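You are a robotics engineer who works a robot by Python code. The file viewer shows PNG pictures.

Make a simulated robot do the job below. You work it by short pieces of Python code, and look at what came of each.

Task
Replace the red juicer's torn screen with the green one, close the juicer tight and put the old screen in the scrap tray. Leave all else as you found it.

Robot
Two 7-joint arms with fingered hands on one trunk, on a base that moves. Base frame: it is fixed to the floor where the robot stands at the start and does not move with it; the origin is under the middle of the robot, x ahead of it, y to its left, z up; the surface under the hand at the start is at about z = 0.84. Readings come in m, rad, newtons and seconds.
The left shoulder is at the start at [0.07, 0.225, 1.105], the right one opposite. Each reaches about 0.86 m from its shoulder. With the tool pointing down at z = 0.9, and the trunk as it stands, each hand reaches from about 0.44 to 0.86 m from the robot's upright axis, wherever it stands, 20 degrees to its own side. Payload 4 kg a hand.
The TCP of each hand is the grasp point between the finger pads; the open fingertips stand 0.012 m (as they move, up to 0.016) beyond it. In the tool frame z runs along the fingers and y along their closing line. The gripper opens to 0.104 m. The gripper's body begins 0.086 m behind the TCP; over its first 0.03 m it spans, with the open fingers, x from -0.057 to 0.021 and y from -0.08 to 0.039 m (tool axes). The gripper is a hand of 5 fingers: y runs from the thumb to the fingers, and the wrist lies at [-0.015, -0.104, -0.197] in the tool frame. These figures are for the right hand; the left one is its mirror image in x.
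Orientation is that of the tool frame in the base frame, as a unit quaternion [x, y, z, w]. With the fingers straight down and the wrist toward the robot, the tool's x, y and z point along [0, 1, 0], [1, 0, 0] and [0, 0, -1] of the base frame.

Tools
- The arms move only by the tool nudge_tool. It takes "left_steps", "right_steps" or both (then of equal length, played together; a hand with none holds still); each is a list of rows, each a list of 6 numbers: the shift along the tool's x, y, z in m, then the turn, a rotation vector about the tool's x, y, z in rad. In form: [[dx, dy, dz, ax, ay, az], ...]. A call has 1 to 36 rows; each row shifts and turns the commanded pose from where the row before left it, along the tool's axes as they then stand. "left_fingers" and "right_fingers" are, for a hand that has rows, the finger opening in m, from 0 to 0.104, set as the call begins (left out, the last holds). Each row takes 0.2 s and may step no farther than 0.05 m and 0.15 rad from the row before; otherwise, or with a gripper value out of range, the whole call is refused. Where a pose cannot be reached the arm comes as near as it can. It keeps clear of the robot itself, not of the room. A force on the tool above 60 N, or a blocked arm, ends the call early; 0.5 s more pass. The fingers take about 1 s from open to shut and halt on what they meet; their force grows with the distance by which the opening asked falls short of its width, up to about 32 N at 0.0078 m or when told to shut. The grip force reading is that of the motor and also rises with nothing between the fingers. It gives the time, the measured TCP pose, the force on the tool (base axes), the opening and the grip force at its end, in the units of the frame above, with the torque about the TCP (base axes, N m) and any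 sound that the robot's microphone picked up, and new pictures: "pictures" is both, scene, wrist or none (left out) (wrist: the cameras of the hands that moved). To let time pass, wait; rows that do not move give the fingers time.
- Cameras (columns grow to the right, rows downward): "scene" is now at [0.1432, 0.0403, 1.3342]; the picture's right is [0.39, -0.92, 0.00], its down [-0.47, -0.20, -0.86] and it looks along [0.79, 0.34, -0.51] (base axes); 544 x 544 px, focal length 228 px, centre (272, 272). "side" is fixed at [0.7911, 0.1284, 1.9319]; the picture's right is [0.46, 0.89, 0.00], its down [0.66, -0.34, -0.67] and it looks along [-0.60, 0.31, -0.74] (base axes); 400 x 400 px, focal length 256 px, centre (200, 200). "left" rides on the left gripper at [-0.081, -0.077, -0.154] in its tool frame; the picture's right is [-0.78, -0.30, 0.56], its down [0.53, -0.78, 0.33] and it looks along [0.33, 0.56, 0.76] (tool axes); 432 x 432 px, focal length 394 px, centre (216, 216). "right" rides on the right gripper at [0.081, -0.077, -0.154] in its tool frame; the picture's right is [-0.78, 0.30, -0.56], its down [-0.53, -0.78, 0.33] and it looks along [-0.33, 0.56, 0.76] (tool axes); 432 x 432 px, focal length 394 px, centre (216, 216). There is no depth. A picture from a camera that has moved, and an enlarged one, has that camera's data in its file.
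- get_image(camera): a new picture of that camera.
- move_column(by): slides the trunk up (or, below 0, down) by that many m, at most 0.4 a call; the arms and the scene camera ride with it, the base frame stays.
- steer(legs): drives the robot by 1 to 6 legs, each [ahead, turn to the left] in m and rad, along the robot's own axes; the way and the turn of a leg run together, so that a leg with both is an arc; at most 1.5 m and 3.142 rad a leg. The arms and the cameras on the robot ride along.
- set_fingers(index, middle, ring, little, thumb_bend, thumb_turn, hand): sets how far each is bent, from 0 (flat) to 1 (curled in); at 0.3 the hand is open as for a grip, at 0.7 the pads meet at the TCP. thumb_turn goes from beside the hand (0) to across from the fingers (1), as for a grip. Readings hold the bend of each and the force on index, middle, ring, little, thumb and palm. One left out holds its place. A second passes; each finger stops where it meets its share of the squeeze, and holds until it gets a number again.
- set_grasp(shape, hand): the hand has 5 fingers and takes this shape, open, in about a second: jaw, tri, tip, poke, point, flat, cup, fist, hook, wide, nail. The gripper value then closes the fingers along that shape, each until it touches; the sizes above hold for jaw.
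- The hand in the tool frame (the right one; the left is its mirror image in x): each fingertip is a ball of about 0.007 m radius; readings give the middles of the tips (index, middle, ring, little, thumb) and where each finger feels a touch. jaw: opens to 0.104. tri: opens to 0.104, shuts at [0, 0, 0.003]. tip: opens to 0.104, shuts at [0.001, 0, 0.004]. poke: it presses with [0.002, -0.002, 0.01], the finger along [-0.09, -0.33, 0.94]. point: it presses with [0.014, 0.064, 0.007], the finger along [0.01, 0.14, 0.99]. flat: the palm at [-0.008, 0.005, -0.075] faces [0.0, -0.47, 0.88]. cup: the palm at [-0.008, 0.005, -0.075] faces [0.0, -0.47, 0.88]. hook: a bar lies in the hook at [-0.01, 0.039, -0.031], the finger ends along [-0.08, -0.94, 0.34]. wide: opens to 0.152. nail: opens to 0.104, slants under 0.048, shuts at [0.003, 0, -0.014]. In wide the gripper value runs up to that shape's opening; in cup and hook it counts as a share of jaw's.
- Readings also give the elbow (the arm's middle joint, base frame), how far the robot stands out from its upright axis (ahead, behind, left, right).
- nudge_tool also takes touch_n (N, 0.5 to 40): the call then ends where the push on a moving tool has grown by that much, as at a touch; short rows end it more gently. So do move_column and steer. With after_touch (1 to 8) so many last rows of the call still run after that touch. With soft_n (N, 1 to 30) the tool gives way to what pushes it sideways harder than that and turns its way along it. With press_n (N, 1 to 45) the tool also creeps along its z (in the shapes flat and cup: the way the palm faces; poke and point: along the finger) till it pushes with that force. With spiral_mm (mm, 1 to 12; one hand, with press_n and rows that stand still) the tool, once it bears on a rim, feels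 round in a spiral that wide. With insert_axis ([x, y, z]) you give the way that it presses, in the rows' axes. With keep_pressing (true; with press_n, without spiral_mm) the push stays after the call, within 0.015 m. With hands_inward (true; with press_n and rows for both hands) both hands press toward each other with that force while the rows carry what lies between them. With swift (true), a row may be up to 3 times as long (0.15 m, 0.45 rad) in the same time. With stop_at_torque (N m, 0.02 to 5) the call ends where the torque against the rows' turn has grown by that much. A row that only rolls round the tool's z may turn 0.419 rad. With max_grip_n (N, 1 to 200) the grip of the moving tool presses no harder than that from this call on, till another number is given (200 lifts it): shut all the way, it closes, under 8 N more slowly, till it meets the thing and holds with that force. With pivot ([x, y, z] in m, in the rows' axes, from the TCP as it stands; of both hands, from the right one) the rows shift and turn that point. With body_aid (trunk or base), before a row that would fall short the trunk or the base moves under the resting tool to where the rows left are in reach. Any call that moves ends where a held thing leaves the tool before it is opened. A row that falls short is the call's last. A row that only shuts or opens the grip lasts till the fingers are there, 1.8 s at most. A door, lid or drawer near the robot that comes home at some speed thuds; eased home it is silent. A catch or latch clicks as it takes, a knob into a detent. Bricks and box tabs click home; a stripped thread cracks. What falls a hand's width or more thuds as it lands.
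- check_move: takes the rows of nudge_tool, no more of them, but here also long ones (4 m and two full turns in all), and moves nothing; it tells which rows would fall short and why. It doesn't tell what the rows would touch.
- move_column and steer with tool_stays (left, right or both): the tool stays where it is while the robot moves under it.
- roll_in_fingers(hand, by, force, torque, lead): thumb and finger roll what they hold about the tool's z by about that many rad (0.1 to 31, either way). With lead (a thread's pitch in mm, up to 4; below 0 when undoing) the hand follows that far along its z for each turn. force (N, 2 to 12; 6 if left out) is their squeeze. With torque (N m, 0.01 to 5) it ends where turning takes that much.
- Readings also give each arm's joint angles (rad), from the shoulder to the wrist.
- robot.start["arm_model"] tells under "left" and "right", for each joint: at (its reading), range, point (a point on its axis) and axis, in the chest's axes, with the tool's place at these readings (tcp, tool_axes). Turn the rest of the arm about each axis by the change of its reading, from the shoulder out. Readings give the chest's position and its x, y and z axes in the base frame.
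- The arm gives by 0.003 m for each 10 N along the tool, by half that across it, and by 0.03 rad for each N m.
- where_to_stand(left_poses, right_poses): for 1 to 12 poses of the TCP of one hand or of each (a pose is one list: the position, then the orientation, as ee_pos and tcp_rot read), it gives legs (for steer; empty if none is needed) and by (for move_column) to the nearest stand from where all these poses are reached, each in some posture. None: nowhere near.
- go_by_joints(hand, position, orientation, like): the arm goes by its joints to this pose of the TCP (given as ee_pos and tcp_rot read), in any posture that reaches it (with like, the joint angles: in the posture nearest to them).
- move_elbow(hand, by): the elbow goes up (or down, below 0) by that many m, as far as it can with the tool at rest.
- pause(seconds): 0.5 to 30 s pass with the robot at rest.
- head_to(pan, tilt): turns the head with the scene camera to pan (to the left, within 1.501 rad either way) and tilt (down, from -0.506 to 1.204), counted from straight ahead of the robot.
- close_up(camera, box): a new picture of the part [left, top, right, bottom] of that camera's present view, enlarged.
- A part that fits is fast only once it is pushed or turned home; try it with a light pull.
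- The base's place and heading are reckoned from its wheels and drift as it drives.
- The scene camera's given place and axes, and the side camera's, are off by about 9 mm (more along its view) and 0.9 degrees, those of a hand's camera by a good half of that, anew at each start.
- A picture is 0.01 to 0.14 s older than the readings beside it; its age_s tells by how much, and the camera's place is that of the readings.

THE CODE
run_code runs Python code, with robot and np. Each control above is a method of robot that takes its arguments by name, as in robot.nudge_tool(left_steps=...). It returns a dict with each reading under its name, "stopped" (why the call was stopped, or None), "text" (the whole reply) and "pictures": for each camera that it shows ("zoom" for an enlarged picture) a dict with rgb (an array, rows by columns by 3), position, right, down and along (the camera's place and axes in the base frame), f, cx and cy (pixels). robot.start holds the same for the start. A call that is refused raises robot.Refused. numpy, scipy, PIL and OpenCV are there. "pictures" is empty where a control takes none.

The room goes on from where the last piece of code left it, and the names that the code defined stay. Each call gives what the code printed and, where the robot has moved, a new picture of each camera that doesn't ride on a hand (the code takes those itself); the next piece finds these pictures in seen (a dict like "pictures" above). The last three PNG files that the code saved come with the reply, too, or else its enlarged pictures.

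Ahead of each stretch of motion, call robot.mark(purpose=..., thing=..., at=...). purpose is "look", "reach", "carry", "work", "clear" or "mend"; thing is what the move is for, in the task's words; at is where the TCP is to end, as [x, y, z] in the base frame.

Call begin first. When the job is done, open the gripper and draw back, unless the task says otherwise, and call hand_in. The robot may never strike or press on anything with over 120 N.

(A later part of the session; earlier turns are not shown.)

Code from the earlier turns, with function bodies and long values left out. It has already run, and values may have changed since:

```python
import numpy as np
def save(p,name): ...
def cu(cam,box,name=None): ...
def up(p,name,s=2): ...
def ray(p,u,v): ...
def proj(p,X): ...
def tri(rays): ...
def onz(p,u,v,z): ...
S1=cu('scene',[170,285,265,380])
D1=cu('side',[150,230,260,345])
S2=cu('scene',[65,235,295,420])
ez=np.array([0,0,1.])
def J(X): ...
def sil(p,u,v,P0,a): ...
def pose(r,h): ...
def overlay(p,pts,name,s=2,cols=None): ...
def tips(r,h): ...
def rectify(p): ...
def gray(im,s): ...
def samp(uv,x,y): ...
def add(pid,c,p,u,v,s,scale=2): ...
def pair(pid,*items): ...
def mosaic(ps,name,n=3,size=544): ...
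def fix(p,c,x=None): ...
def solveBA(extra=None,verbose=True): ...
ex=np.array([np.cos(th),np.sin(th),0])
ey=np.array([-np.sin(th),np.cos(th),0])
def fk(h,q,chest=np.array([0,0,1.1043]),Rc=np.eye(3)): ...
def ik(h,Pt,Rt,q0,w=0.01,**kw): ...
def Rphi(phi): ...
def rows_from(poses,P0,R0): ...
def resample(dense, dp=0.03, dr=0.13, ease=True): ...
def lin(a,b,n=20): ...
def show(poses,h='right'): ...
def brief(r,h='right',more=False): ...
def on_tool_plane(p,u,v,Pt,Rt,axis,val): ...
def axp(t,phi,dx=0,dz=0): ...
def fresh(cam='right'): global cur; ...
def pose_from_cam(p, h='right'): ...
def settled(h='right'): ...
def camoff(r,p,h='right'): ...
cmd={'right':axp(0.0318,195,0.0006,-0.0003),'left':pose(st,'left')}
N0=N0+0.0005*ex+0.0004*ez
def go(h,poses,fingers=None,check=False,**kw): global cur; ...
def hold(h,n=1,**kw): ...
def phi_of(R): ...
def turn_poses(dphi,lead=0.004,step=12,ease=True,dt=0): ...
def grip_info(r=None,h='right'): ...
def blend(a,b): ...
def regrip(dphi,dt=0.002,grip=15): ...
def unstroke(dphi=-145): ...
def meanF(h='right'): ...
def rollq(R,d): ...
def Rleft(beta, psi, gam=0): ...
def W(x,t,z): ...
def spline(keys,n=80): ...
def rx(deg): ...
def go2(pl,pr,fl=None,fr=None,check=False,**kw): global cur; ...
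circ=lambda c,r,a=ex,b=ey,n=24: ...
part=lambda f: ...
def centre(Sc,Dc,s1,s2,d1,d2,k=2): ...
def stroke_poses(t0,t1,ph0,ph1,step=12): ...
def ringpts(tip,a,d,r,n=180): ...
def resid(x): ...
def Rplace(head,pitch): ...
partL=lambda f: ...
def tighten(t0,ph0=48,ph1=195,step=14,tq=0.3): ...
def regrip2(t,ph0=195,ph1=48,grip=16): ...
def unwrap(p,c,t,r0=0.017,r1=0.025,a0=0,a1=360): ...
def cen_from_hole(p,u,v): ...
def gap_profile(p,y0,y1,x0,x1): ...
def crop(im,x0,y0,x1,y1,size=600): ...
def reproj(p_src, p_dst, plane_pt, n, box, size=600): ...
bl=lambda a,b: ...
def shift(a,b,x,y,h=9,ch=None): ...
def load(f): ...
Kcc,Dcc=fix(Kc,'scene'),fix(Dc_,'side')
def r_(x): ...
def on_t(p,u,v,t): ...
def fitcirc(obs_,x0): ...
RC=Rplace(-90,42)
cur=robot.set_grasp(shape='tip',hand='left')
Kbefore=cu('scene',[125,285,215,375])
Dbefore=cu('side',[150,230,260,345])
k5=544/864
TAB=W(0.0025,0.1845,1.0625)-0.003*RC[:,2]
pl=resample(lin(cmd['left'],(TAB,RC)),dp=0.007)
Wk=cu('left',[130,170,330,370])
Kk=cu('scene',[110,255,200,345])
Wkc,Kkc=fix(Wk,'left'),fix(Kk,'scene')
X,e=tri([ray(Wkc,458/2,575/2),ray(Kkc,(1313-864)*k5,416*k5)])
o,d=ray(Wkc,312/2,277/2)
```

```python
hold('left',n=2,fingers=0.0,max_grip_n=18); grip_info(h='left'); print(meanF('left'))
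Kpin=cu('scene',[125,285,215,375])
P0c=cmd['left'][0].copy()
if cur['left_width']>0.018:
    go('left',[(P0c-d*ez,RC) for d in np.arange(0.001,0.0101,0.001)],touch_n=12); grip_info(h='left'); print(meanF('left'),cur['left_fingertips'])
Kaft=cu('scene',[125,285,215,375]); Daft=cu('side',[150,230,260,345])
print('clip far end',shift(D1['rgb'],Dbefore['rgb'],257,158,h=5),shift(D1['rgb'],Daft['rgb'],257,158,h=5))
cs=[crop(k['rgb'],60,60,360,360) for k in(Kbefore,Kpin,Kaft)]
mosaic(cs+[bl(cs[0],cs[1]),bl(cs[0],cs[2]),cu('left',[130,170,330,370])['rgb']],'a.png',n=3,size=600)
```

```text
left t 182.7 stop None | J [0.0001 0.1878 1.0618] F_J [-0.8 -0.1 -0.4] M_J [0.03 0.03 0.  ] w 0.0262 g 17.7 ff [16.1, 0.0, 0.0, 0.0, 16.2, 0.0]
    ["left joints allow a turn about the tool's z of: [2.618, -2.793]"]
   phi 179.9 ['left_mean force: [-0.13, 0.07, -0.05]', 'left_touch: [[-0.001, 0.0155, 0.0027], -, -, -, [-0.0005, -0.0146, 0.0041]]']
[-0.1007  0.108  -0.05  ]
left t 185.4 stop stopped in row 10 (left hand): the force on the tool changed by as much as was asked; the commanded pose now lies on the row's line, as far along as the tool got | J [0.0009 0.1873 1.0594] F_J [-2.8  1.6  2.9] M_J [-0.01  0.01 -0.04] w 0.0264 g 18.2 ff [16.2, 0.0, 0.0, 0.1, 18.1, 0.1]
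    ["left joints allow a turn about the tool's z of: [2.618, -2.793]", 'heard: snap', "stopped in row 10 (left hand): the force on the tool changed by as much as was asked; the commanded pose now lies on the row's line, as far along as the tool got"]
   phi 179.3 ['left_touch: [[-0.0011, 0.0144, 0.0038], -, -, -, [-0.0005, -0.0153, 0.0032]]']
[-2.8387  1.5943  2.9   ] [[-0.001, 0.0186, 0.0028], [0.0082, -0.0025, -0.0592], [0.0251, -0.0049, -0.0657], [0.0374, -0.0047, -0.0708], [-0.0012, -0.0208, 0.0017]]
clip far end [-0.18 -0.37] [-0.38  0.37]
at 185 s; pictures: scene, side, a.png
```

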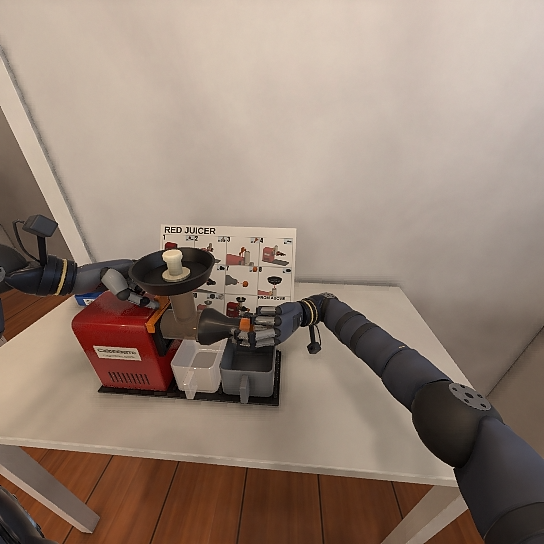

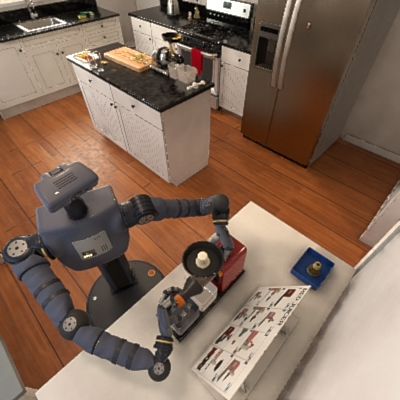

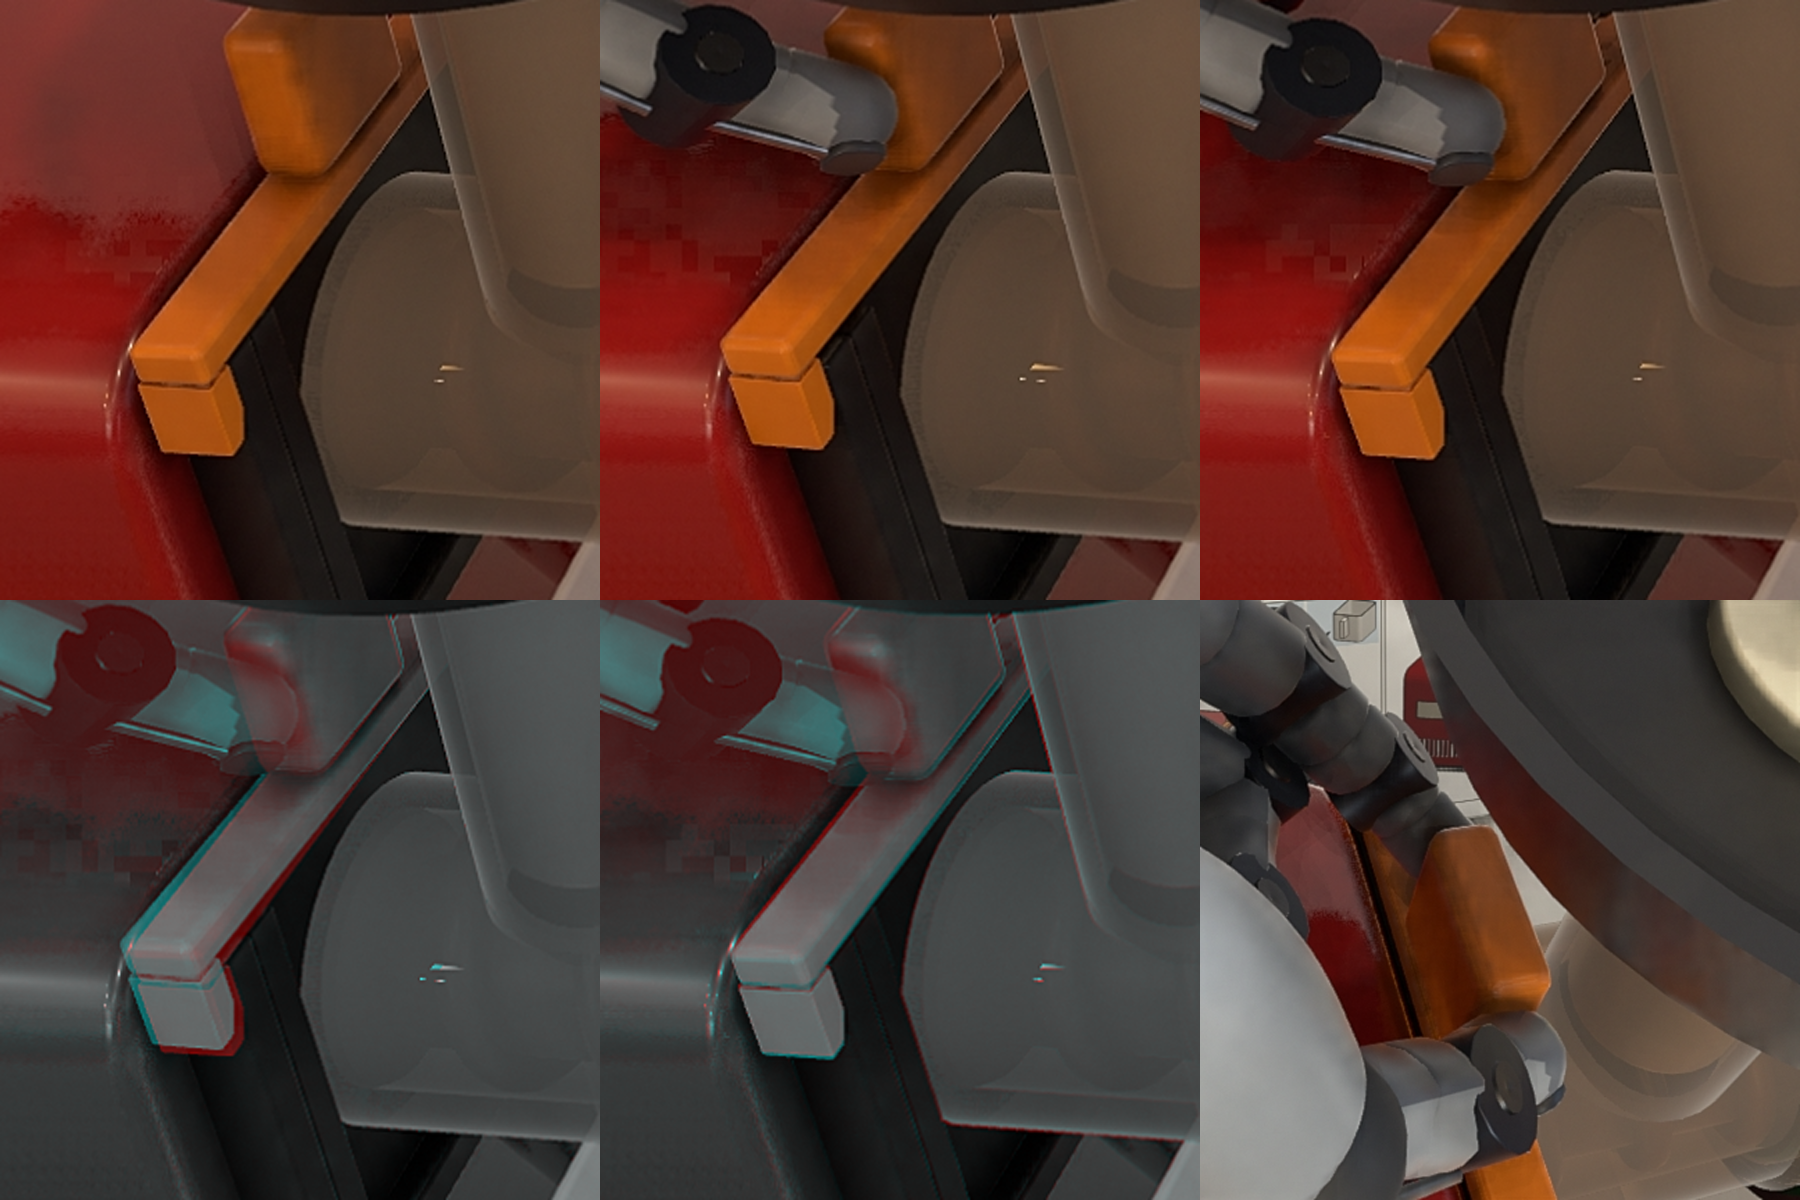

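```python
Pc,Rc=cmd['left']; Rc=cmd['left'][1]
tgt=Pc+0.003*ez-0.0006*ex+0.0004*ey
go('left',[(Pc+0.5*(tgt-Pc),Rc)]+[(tgt,Rc)]*3); print(meanF('left'))
Kp=cu('scene',[125,285,215,375]); Dp=cu('side',[150,230,260,345])
print('clip far end',shift(D1['rgb'],Dp['rgb'],257,158,h=5),'near end vs pressed',shift(Kaft['rgb'],Kp['rgb'],153,258,h=30))
```

```text
left t 186.2 stop None | J [-0.0002  0.1875  1.0617] F_J [-1.3  1.1  0.4] M_J [-0.01 -0.01  0.01] w 0.0262 g 17.9 ff [16.4, 0.1, 0.1, 0.0, 17.7, 0.0]
    ["left joints allow a turn about the tool's z of: [2.618, -2.793]"]
[-0.8305  1.6324 -0.06  ]
clip far end [-0.49  0.45] near end vs pressed [-0.22  0.59]
at 186 s; pictures: scene, side, 278_zoom.png, 279_zoom.png
```

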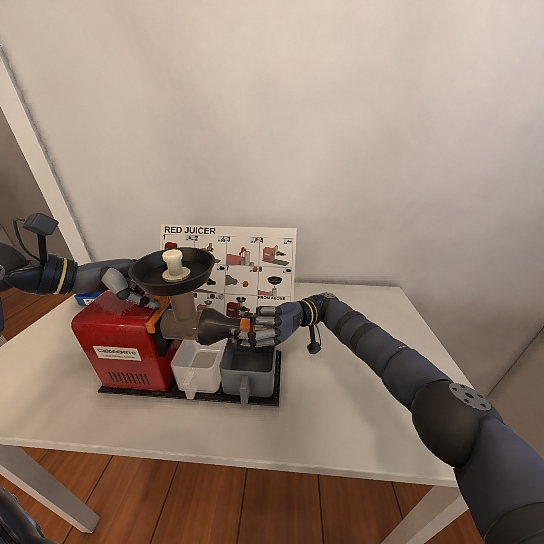

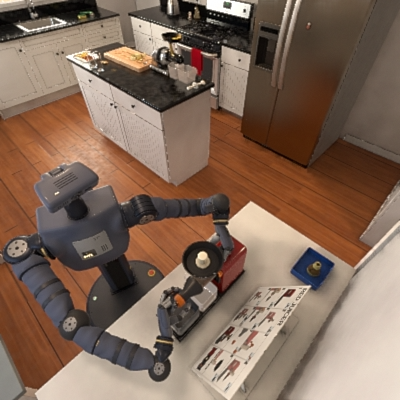

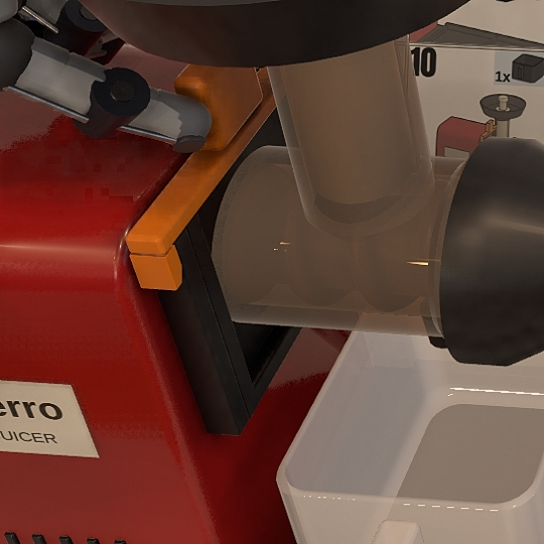

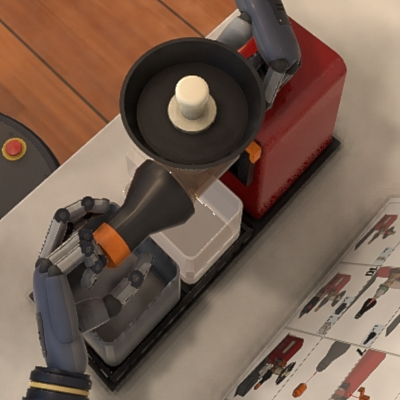

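```python
Pc,Rc=cmd['left']; tgt=Pc+0.0022*ez+0.0005*ey
go('left',[(tgt,Rc)]*4); print(meanF('left'))
Kp=cu('scene',[125,285,215,375]); Dp=cu('side',[150,230,260,345])
print('clip far end',shift(D1['rgb'],Dp['rgb'],257,158,h=5),'near end vs pressed',shift(Kaft['rgb'],Kp['rgb'],153,258,h=30))
```

```text
left t 187.1 stop None | J [0.001  0.1858 1.062 ] F_J [-2.7  0.7 -5.7] M_J [ 0.    0.01 -0.01] w 0.0254 g 17.8 ff [15.0, 0.0, 0.0, 0.0, 17.3, 0.1]
    ["left joints allow a turn about the tool's z of: [2.618, -2.793]"]
[-1.9061  0.1701 -4.32  ]
clip far end [-0.53  0.51] near end vs pressed [-1.28  1.12]
at 187 s; pictures: scene, side, 282_zoom.png, 283_zoom.png
```

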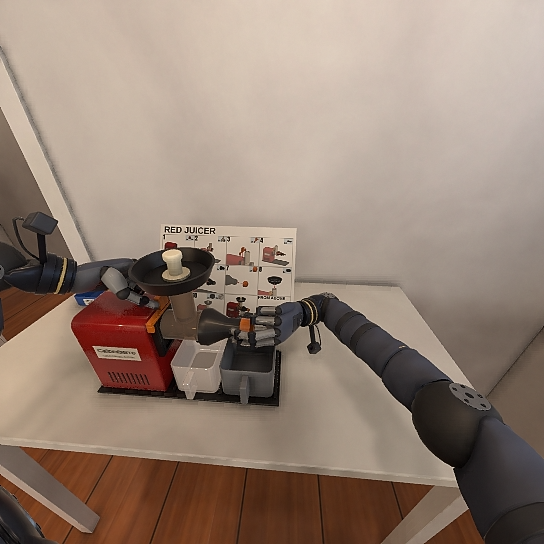

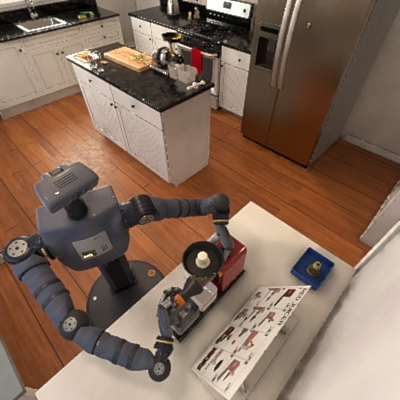

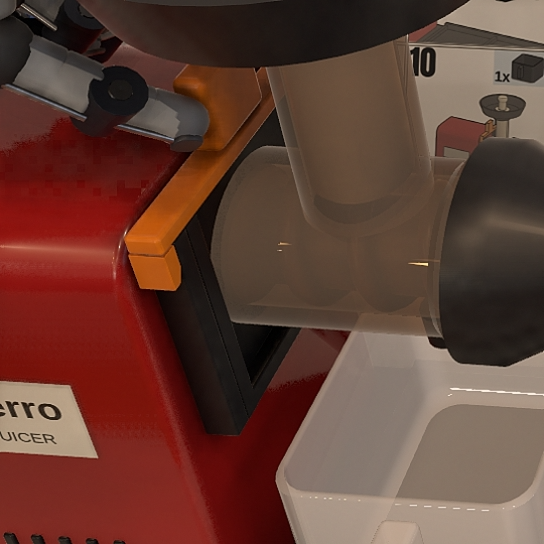

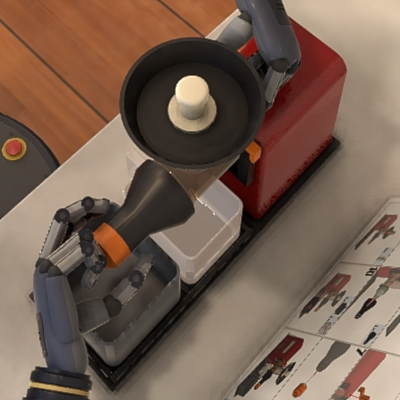

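```python
Pc,Rc=cmd['left']; Pn=Pc-0.002*ez
robot.mark(purpose='clear',thing='red juicer (both hands)',at=W(-0.02,0.30,1.19).tolist())
go('left',[(Pn,Rc)]*3,fingers=0.05)
keysL=[(Pn,Rc),(Pn-0.06*Rc[:,2],Rc),(W(-0.02,0.30,1.19),Rplace(-80,50))]
pl=resample(spline(keysL),dp=0.018,dr=0.12)
Pr_,Rr_=cmd['right']
keysR=[(Pr_,Rr_),(Pr_-0.05*ey,Rphi(195)),(W(-0.005,-0.075,1.03),rx(-8)@Rphi(170)),(W(-0.02,-0.12,1.10),rx(-25)@Rphi(135))]
pr=resample(spline(keysR),dp=0.018,dr=0.13); print(len(pl),len(pr))
go2(pl,pr,check=True)
go2(pl[:5],pr[:5])
go2(pl[5:],pr[5:],fl=0.104,fr=0.104)
S2f=cu('scene',[65,235,295,420]); D1f=cu('side',[150,230,260,345]); S1f=cu('scene',[170,285,265,380]); Df=cu('side',[285,235,345,295])
mosaic([S2f,blend(S2,S2f),D1f,blend(D1,D1f)],'a.png',n=2,size=800); mosaic([S1,S1f],'b.png',n=2,size=900); mosaic([Df],'c.png',n=1,size=600)
for nm,(x,y) in dict(clip_far=(257,158),motor_top=(278,14),plate_fr=(114,385),cup=(240,208),greycup=(110,340),sheet=(372,222),pusher=(192,90),nozzle=(105,240)).items():
    print(nm,shift(D1['rgb'],D1f['rgb'],x,y,h=5 if 'clip' in nm else 14 if nm!='plate_fr' else 9))
```

```text
left t 188.2 stop None | J [0.0011 0.1862 1.0621] F_J [ 0.1 -0.3 -0.2] M_J [-0.02  0.02  0.02] w 0.0464 g 0.0 ff [0.1, 0.1, 0.1, 0.0, 0.0, 0.0]
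    ["left joints allow a turn about the tool's z of: [2.618, -2.793]"]
12 15
every row is in reach
left fingertips at the last pose, as now bent (base frame): [[0.368, 0.494, 1.186], [0.318, 0.515, 1.224], [0.305, 0.529, 1.22], [0.299, 0.54, 1.217], [0.311, 0.464, 1.187]]
right fingertips at the last pose, as now bent (base frame): [[0.46, 0.07, 1.073], [0.446, 0.071, 1.085], [0.476, 0.042, 1.146], [0.471, 0.038, 1.156], [0.494, 0.105, 1.122]]
left t 189.8 stop None | J [0.0001 0.2384 1.1099] F_J [0.  0.4 0.1] M_J [-0.01  0.03  0.01] w 0.0498 g 0.0 ff [0.1, 0.0, 0.1, 0.0, 0.0, 0.1]
    ["left joints allow a turn about the tool's z of: [2.269, -1.222]", "right joints allow a turn about the tool's z of: [5.585, -2.618]"]
right t 189.8 stop None | J [-0.0015 -0.0376  0.9965] F_J [-0.1  0.3  0.3] M_J [-0.04 -0.01 -0.03] w 0.0542 g 0.0 ff [0.1, 0.0, 0.0, 0.1, 0.0, 0.0]
    ["left joints allow a turn about the tool's z of: [2.269, -1.222]", "right joints allow a turn about the tool's z of: [5.585, -2.618]"]
left t 192.4 stop None | J [-0.019   0.2984  1.1892] F_J [ 0.1 -0.8 -1.1] M_J [ 0.    0.01 -0.01] w 0.0953 g 0.1 ff [0.0, 0.1, 0.1, 0.1, 0.0, 0.0]
    ["left joints allow a turn about the tool's z of: [2.269, -0.349]", "right joints allow a turn about the tool's z of: [4.189, -2.793]"]
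right t 192.4 stop None | J [-0.0174 -0.1208  1.1014] F_J [ 0.8 -0.6  0. ] M_J [-0.01  0.   -0.01] w 0.103 g 0.0 ff [0.0, 0.0, 0.1, 0.0, 0.1, 0.0]
    ["left joints allow a turn about the tool's z of: [2.269, -0.349]", "right joints allow a turn about the tool's z of: [4.189, -2.793]"]
clip_far [-0.27  0.37]
motor_top [-0.15 -0.03]
plate_fr [0.28 0.21]
cup [0.06 0.01]
greycup [-0.1  -0.13]
sheet [ 0.12 -0.12]
pusher [-0.18 -0.28]
nozzle [-0.45 -0.74]
at 192 s; pictures: scene, side, a.png, b.png, c.png
```

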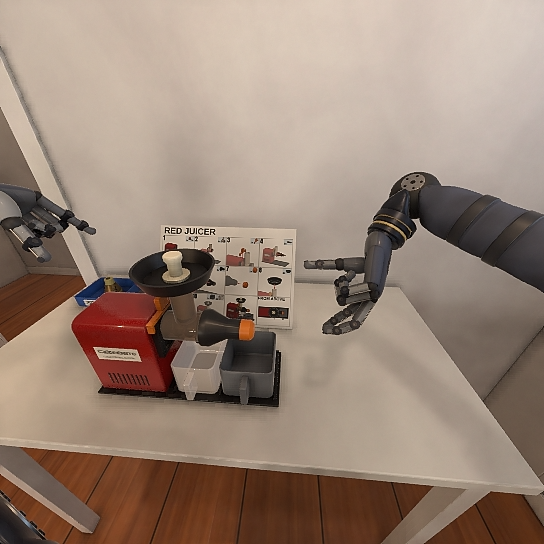

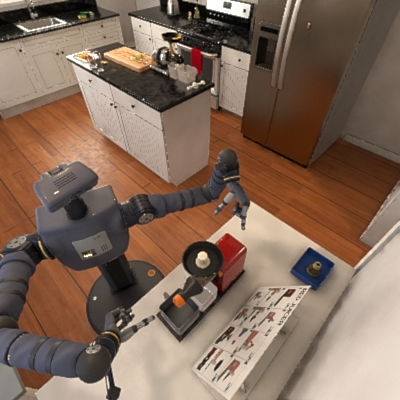

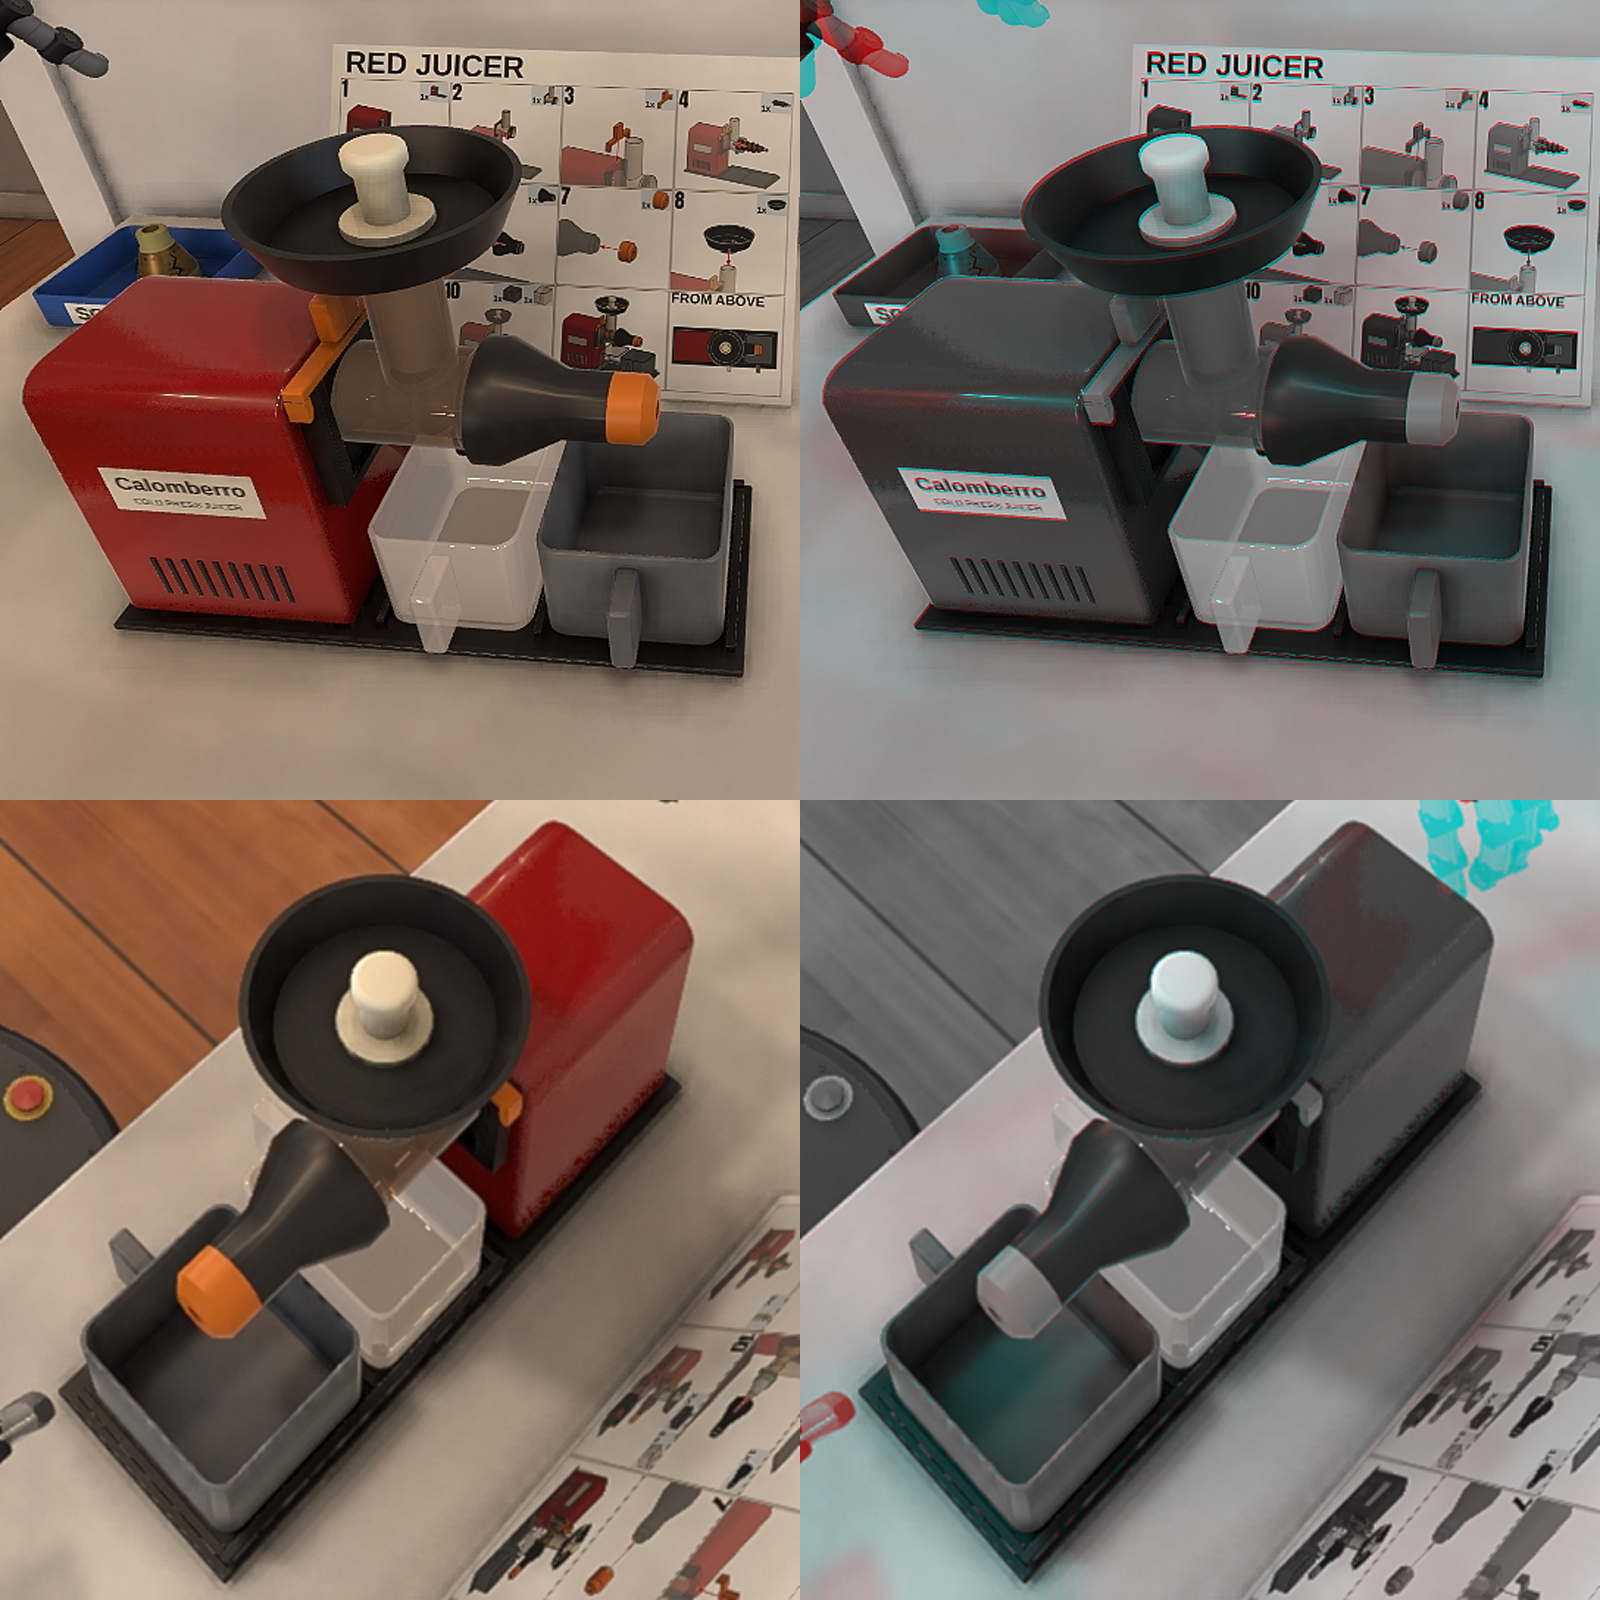

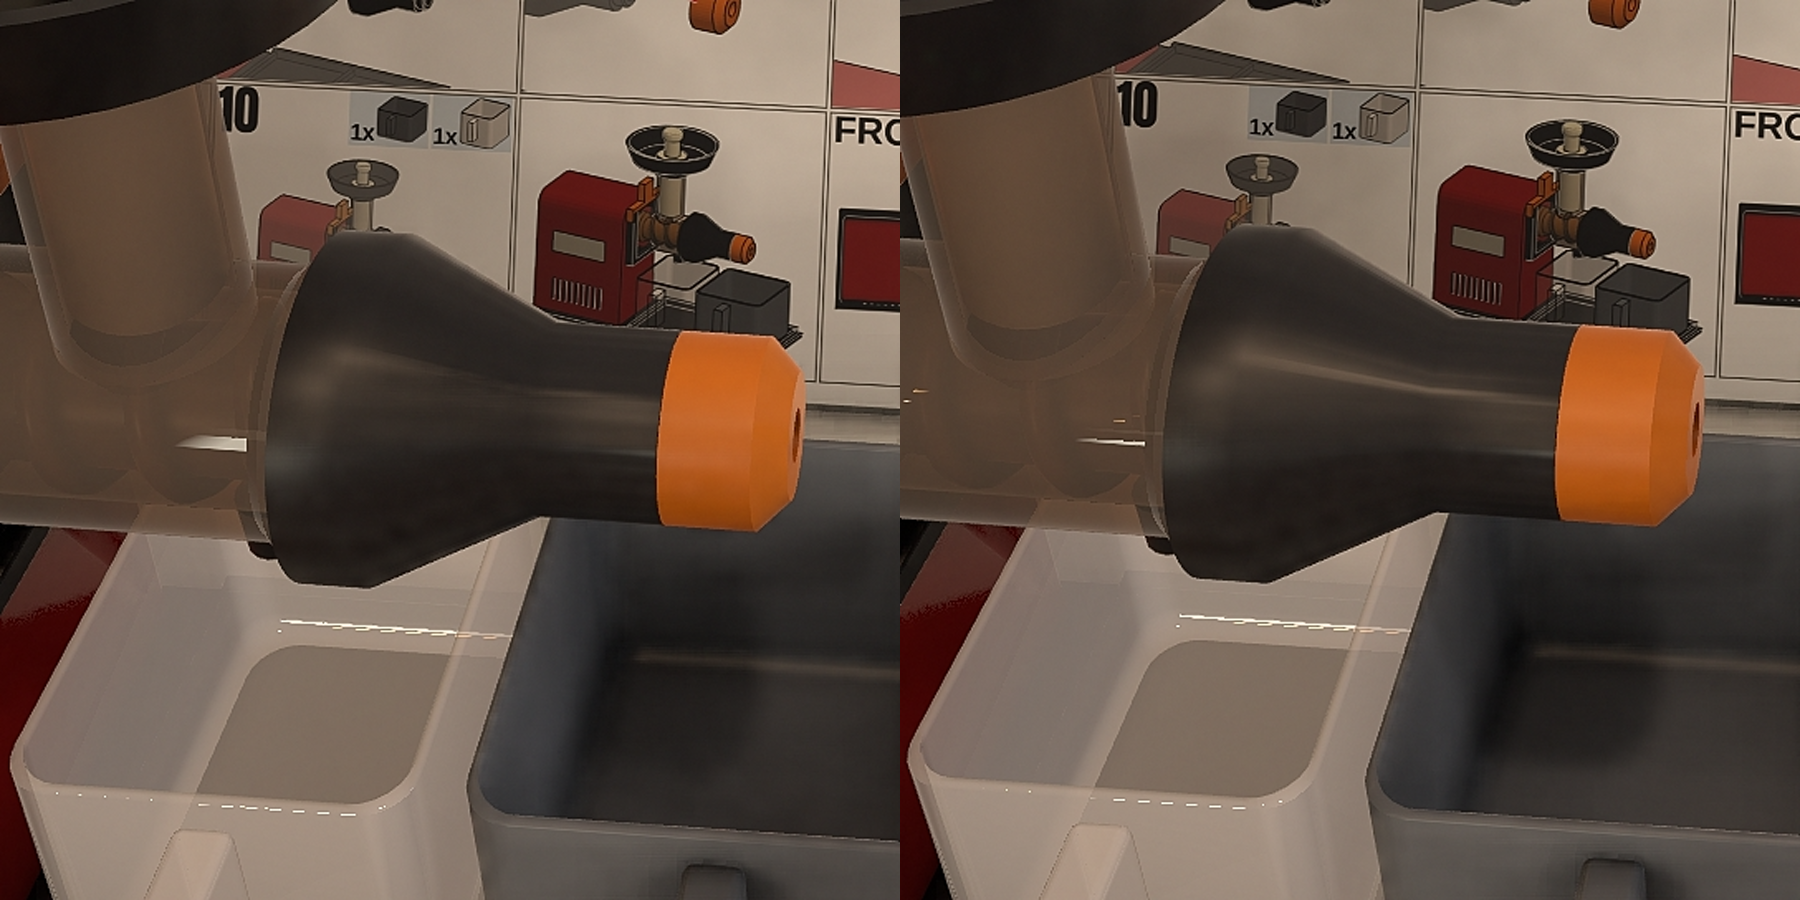

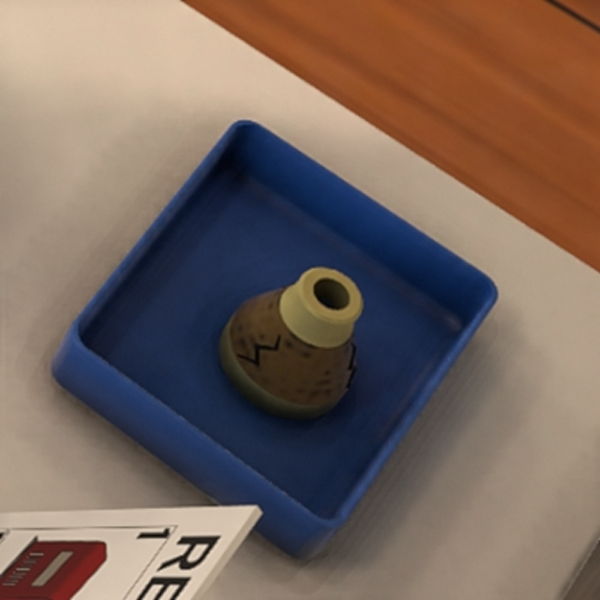

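Request:
hand_in()

```text
Handed in.
```

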